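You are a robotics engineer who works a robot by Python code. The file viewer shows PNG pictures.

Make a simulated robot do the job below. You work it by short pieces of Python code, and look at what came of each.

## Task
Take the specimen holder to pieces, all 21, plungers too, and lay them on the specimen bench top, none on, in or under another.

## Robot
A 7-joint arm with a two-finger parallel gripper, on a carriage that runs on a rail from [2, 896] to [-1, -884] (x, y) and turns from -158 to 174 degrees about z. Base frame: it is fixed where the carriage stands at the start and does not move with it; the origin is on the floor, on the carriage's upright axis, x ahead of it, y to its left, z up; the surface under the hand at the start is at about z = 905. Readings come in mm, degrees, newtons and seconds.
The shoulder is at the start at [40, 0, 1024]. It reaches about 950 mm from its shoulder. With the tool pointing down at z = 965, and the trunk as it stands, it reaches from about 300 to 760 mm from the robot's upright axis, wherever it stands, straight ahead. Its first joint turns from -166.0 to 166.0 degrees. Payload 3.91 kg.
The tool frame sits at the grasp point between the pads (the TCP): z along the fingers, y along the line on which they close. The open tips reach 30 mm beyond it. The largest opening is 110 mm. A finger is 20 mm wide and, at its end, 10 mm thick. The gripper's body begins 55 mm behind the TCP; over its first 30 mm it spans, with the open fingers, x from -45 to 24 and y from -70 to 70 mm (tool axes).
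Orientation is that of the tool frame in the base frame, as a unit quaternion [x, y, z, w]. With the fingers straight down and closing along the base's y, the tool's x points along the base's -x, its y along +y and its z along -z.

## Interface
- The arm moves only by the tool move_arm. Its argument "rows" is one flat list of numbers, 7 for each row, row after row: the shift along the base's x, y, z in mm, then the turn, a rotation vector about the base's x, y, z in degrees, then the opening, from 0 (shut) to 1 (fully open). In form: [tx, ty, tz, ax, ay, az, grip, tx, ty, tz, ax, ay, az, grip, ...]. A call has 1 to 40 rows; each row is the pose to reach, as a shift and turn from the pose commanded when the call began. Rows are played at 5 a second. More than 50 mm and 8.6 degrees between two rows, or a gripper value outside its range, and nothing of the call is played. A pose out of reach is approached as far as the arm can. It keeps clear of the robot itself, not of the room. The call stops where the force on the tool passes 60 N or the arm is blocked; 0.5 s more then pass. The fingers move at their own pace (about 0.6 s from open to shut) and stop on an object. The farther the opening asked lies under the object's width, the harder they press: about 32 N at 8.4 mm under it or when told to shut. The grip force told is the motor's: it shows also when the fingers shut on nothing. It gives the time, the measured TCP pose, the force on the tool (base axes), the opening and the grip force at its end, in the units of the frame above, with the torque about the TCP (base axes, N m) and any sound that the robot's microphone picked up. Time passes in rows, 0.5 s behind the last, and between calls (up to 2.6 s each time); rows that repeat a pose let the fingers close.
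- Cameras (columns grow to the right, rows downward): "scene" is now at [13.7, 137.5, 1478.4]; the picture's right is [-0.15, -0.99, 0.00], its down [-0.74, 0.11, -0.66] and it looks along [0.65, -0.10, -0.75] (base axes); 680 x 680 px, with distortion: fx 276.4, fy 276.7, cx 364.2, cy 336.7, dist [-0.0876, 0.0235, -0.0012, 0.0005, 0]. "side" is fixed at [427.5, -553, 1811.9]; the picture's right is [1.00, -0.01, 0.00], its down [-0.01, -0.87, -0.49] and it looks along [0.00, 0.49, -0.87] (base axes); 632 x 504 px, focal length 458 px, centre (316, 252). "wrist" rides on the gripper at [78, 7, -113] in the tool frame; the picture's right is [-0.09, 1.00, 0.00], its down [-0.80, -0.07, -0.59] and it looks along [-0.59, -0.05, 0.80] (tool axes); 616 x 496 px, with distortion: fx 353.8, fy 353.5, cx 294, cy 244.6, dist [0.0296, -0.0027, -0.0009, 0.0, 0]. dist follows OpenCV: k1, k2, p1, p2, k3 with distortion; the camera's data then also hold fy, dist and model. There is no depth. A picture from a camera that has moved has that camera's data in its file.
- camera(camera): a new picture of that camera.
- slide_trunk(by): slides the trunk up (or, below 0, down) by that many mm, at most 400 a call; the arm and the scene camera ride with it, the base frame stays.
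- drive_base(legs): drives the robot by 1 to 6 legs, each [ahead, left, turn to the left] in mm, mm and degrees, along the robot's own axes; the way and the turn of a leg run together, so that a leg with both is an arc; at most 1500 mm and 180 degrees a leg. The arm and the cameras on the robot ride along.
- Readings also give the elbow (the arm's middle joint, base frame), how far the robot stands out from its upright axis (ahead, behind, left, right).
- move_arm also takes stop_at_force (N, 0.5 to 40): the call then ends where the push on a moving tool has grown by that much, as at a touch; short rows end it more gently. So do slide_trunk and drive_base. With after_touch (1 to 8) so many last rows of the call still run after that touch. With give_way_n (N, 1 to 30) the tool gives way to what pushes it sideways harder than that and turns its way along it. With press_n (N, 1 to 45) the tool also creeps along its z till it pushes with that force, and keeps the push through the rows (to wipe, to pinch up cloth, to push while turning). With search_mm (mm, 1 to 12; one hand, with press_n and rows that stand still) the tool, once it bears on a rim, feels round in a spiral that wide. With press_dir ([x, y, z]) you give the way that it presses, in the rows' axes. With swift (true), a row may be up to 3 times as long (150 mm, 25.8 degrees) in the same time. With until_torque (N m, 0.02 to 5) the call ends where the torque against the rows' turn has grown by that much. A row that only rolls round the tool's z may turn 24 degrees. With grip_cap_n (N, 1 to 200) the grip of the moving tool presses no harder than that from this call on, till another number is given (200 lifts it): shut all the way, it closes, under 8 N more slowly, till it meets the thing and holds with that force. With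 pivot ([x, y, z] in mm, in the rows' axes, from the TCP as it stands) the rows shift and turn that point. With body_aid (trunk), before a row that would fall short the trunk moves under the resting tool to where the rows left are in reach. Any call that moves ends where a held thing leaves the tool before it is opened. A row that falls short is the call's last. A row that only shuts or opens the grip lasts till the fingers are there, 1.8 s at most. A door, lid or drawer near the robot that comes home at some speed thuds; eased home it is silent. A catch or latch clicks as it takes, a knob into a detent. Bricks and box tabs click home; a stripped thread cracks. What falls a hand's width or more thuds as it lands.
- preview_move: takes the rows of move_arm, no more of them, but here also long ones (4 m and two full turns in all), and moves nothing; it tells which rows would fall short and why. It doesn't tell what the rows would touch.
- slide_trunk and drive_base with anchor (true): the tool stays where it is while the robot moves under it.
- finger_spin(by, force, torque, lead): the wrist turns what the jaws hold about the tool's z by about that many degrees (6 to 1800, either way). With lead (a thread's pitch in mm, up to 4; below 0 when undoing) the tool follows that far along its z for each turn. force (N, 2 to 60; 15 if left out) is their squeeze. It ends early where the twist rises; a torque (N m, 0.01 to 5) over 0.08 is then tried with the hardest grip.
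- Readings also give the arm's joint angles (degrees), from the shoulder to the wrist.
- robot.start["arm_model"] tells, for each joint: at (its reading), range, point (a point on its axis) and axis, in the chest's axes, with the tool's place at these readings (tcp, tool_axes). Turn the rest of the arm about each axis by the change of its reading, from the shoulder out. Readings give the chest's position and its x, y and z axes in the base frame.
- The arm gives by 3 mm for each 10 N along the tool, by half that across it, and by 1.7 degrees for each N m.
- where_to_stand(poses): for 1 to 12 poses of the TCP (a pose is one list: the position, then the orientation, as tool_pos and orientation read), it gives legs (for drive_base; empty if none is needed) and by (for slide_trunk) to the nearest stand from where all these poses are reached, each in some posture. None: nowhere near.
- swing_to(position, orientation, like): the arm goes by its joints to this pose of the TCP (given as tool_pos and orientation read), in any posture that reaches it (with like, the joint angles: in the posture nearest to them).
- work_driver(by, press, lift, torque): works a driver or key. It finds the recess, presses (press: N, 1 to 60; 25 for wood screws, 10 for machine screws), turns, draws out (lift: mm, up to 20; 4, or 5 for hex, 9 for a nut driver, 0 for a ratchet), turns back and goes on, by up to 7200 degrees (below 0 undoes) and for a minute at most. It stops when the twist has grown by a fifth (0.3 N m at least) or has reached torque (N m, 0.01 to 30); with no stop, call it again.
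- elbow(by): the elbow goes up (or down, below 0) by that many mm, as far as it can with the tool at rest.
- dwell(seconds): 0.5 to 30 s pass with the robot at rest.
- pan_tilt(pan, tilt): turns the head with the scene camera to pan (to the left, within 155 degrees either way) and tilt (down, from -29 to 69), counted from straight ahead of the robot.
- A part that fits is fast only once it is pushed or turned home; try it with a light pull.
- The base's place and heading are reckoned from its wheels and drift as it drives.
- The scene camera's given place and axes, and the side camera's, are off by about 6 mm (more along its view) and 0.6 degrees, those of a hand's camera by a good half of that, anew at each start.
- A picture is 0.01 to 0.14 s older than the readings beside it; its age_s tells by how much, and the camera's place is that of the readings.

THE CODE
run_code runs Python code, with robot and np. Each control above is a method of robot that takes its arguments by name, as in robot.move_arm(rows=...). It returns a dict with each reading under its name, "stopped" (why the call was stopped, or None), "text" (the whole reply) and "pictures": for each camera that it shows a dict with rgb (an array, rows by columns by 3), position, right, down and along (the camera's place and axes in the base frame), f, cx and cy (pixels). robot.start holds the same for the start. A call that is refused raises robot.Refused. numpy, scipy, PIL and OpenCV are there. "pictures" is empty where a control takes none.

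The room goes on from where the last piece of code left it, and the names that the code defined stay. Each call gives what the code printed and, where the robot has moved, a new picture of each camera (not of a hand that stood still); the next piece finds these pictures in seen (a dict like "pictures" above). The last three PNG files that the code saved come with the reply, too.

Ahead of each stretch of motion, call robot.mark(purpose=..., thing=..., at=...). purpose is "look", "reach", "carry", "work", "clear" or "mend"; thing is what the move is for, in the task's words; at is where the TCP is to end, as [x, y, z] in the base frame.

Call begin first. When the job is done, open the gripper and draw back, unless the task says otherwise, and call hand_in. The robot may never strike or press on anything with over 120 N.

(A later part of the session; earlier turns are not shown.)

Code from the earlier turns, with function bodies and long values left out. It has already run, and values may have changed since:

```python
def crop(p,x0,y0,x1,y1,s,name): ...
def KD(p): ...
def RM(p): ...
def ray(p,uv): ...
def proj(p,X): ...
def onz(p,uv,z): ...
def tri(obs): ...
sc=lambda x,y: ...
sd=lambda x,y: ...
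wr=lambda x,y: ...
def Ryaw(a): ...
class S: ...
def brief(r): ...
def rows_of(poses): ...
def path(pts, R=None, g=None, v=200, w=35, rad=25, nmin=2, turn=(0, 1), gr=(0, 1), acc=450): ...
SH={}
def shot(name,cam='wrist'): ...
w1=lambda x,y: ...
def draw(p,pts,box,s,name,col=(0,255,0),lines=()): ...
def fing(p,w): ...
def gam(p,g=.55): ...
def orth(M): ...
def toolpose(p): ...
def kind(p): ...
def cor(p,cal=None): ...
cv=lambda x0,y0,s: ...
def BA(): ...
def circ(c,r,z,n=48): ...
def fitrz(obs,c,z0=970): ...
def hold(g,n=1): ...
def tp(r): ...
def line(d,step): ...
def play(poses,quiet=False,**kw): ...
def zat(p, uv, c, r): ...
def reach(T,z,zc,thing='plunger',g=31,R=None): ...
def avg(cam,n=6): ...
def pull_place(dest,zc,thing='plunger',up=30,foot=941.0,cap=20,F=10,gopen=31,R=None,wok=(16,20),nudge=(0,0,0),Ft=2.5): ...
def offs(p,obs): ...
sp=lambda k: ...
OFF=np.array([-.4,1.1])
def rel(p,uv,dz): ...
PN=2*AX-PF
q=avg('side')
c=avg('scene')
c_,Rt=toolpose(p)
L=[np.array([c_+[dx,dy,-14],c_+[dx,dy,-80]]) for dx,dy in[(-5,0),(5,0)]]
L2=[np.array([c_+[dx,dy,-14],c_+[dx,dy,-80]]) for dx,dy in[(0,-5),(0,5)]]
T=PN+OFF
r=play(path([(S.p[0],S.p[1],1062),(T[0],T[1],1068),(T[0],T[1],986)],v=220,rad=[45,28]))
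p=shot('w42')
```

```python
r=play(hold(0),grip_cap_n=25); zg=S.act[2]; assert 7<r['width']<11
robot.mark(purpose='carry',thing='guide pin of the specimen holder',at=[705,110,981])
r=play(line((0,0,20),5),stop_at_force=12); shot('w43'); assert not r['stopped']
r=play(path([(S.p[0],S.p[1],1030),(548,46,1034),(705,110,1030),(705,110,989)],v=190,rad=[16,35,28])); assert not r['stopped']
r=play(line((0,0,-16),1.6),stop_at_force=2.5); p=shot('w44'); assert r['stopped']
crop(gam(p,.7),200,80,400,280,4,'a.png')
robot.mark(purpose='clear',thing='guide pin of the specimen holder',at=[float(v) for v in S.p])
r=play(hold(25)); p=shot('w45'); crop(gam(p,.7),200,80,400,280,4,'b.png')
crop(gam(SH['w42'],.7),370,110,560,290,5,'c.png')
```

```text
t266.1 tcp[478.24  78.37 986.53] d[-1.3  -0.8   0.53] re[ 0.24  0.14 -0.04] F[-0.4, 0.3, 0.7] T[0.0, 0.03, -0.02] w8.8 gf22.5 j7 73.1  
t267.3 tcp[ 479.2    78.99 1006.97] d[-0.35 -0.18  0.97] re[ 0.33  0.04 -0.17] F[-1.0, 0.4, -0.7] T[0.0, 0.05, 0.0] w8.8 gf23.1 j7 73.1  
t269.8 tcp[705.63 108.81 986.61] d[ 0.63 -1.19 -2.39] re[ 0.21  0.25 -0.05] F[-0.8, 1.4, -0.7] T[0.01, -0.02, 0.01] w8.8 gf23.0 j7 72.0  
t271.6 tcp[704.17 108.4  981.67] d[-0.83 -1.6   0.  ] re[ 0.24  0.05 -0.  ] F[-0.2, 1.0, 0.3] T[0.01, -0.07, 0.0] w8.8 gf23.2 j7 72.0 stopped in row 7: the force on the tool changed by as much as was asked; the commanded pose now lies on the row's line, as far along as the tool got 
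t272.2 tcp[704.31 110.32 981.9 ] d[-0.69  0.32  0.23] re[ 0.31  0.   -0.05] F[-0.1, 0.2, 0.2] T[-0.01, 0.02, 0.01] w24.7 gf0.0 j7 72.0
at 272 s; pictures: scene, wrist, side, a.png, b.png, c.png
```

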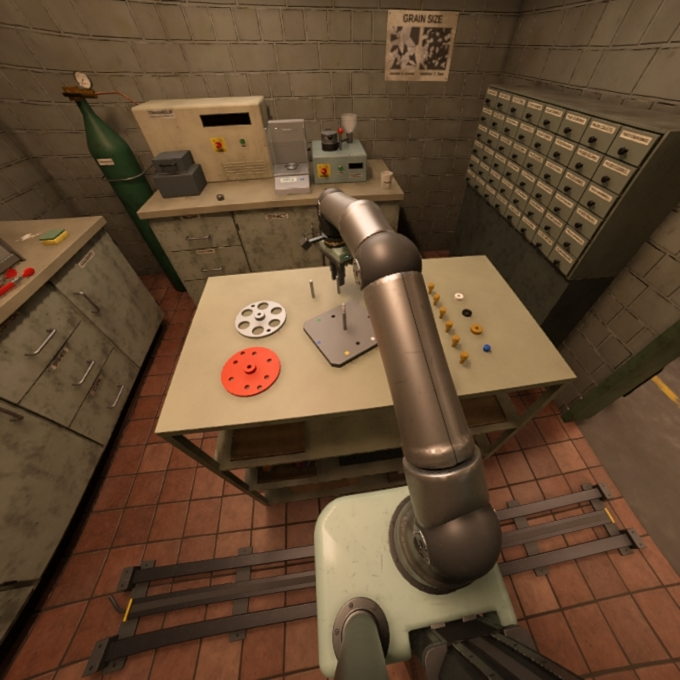

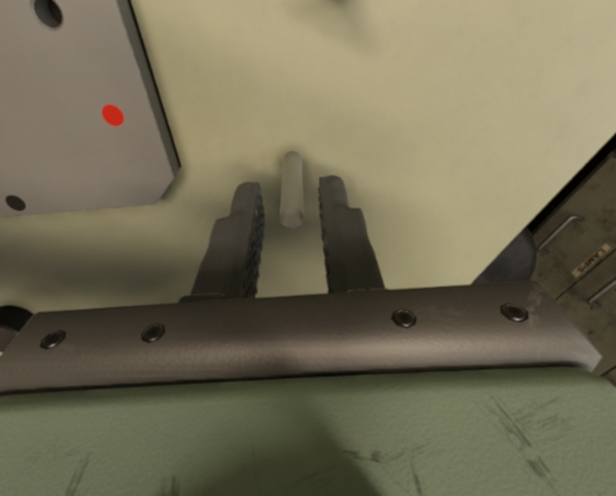

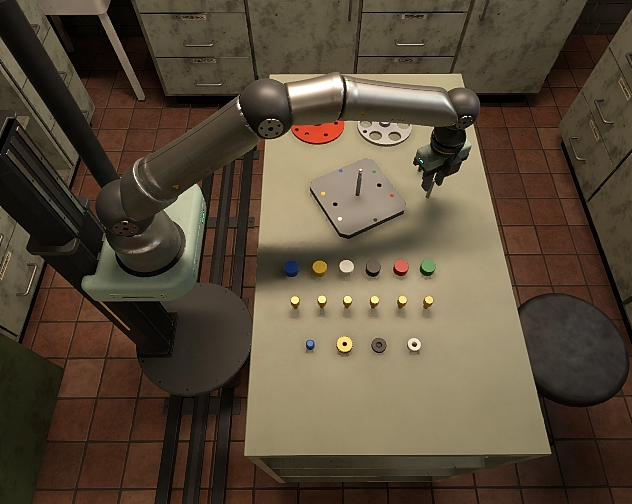

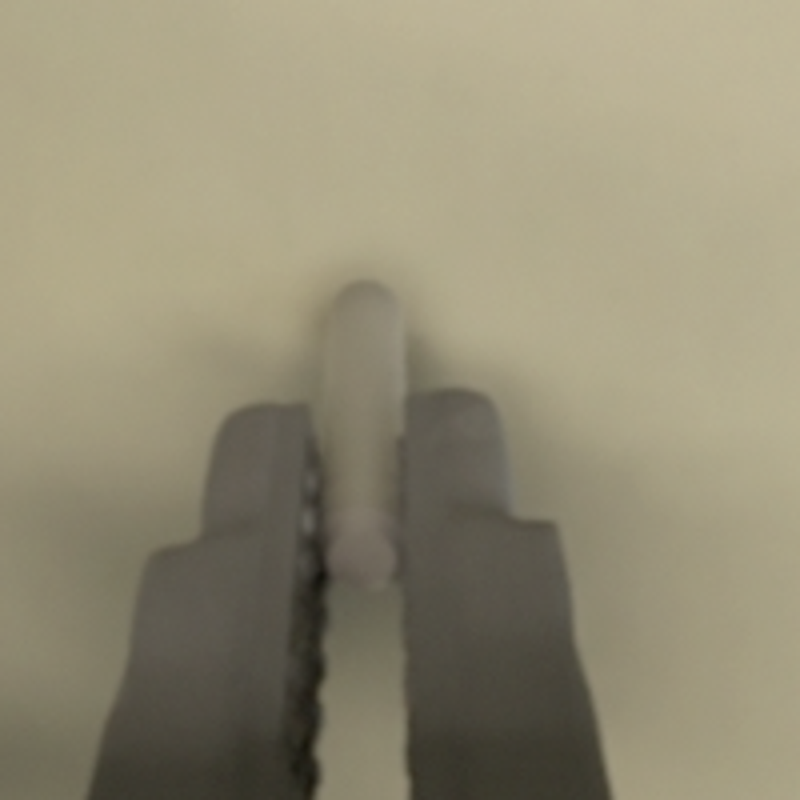

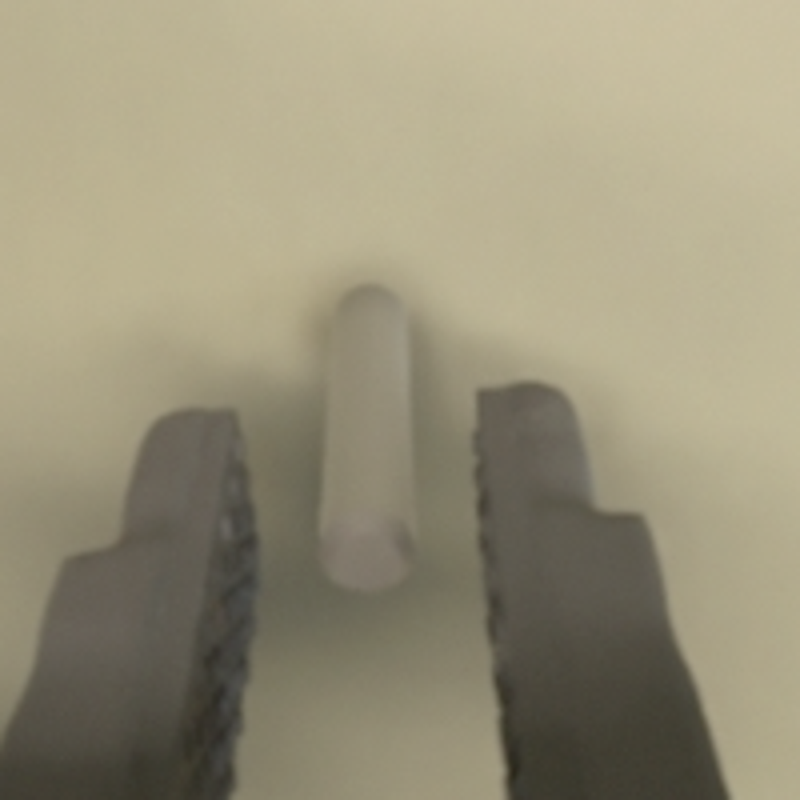

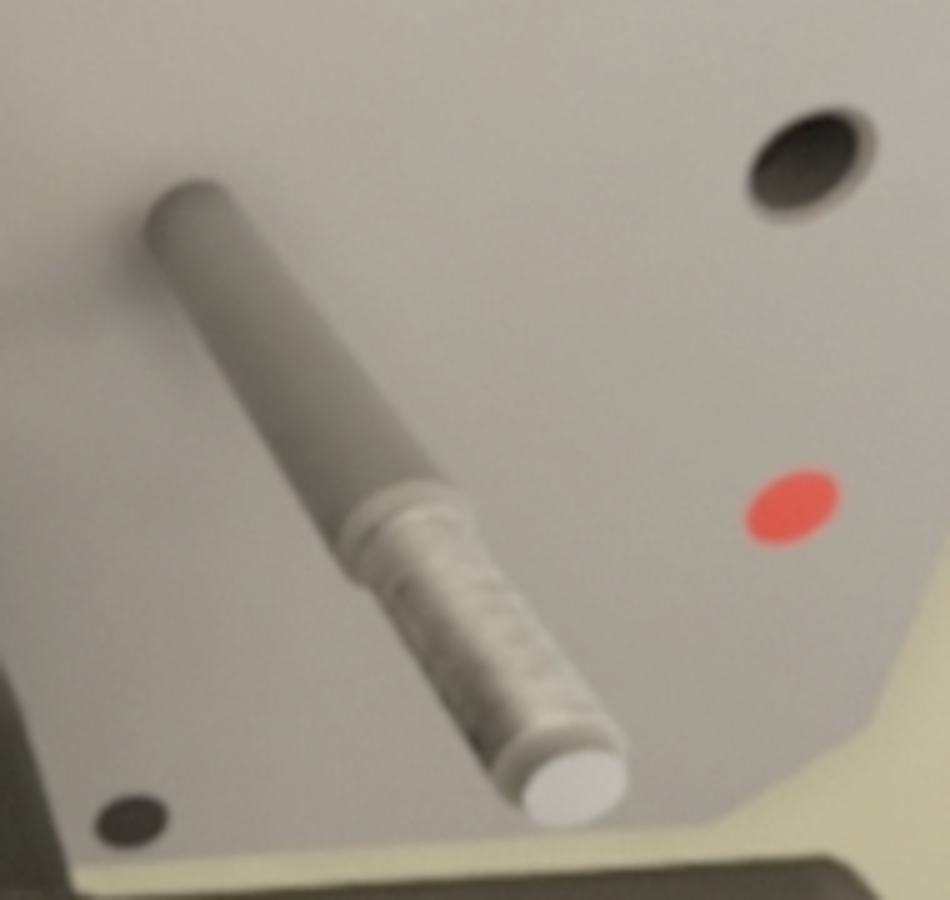

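```python
robot.mark(purpose='clear',thing='pieces of the specimen holder',at=[450,60,1260])
r=play(path([(S.p[0],S.p[1],1075),(450,60,1260)],g=110,v=220,rad=55,gr=(.2,.7)))
q=avg('side'); c=avg('scene'); w=avg('wrist')
crop(q,260,90,470,370,4,'a.png'); crop(gam(SH['w15'],.55),230,140,350,260,7,'b.png')
```

```text
t275.2 tcp[ 448.27   58.57 1258.55] d[-1.73 -1.43 -1.45] re[ 0.28 -0.21 -0.02] F[0.2, -0.4, -1.2] T[0.0, 0.03, -0.04] w110.1 gf0.1 j7 71.1
at 275 s; pictures: scene, wrist, side, a.png, b.png
```

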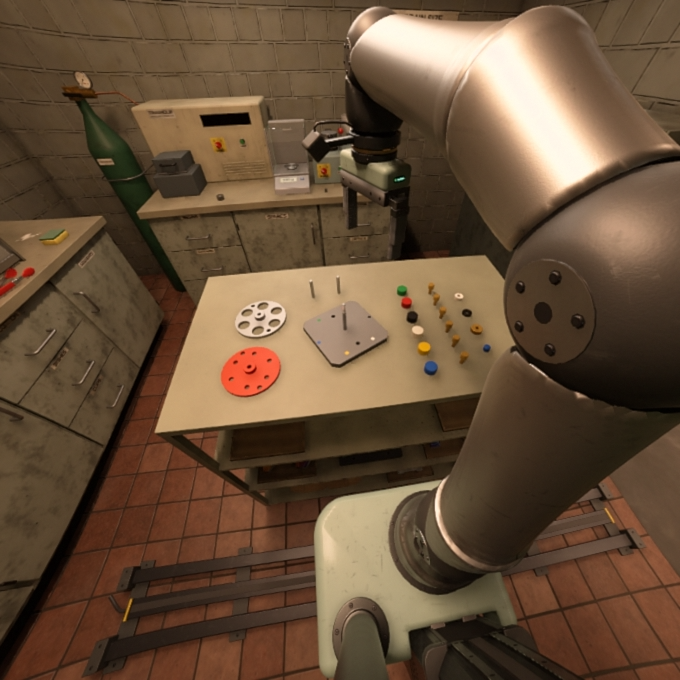

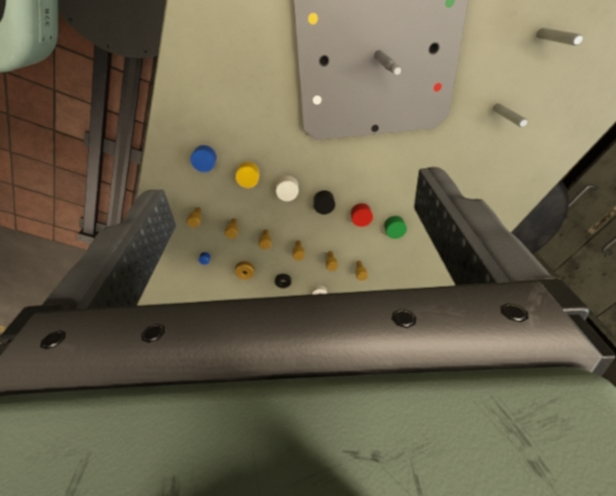

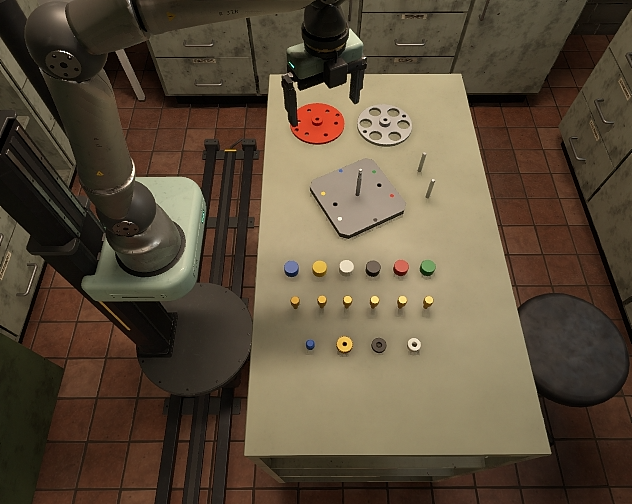

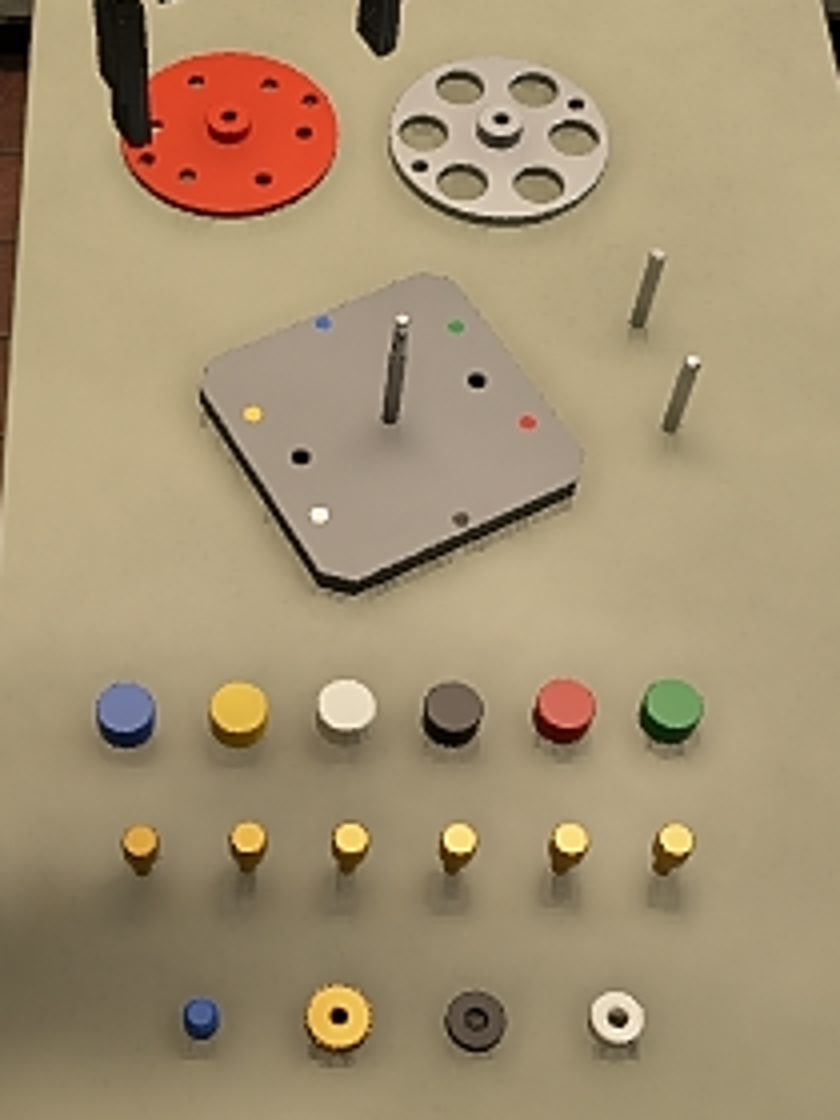

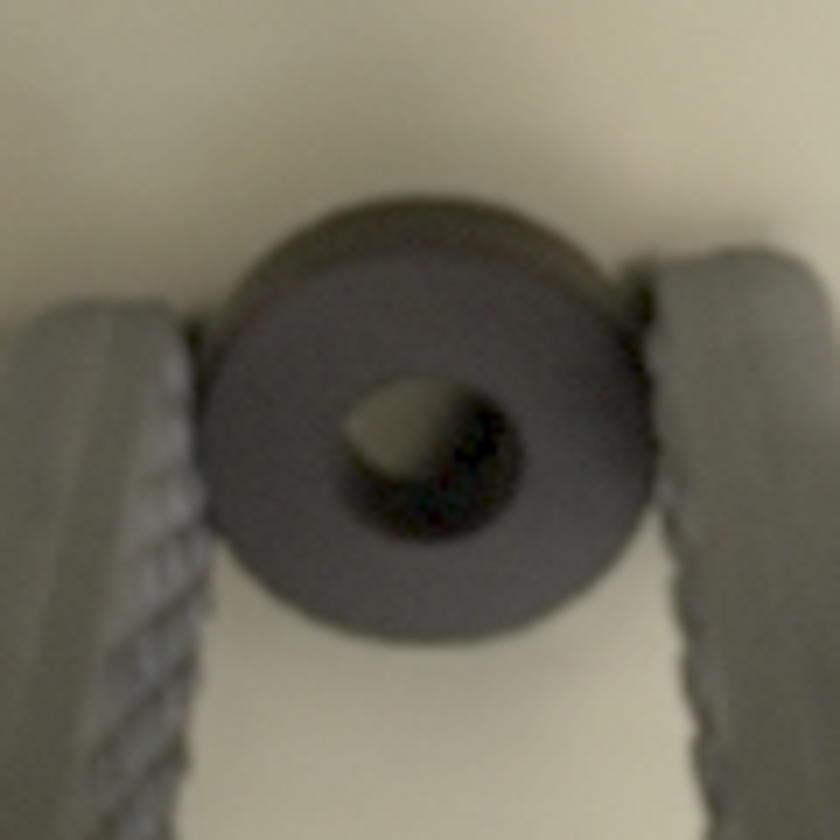

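Request:
hand_in()

```text
Handed in.
```

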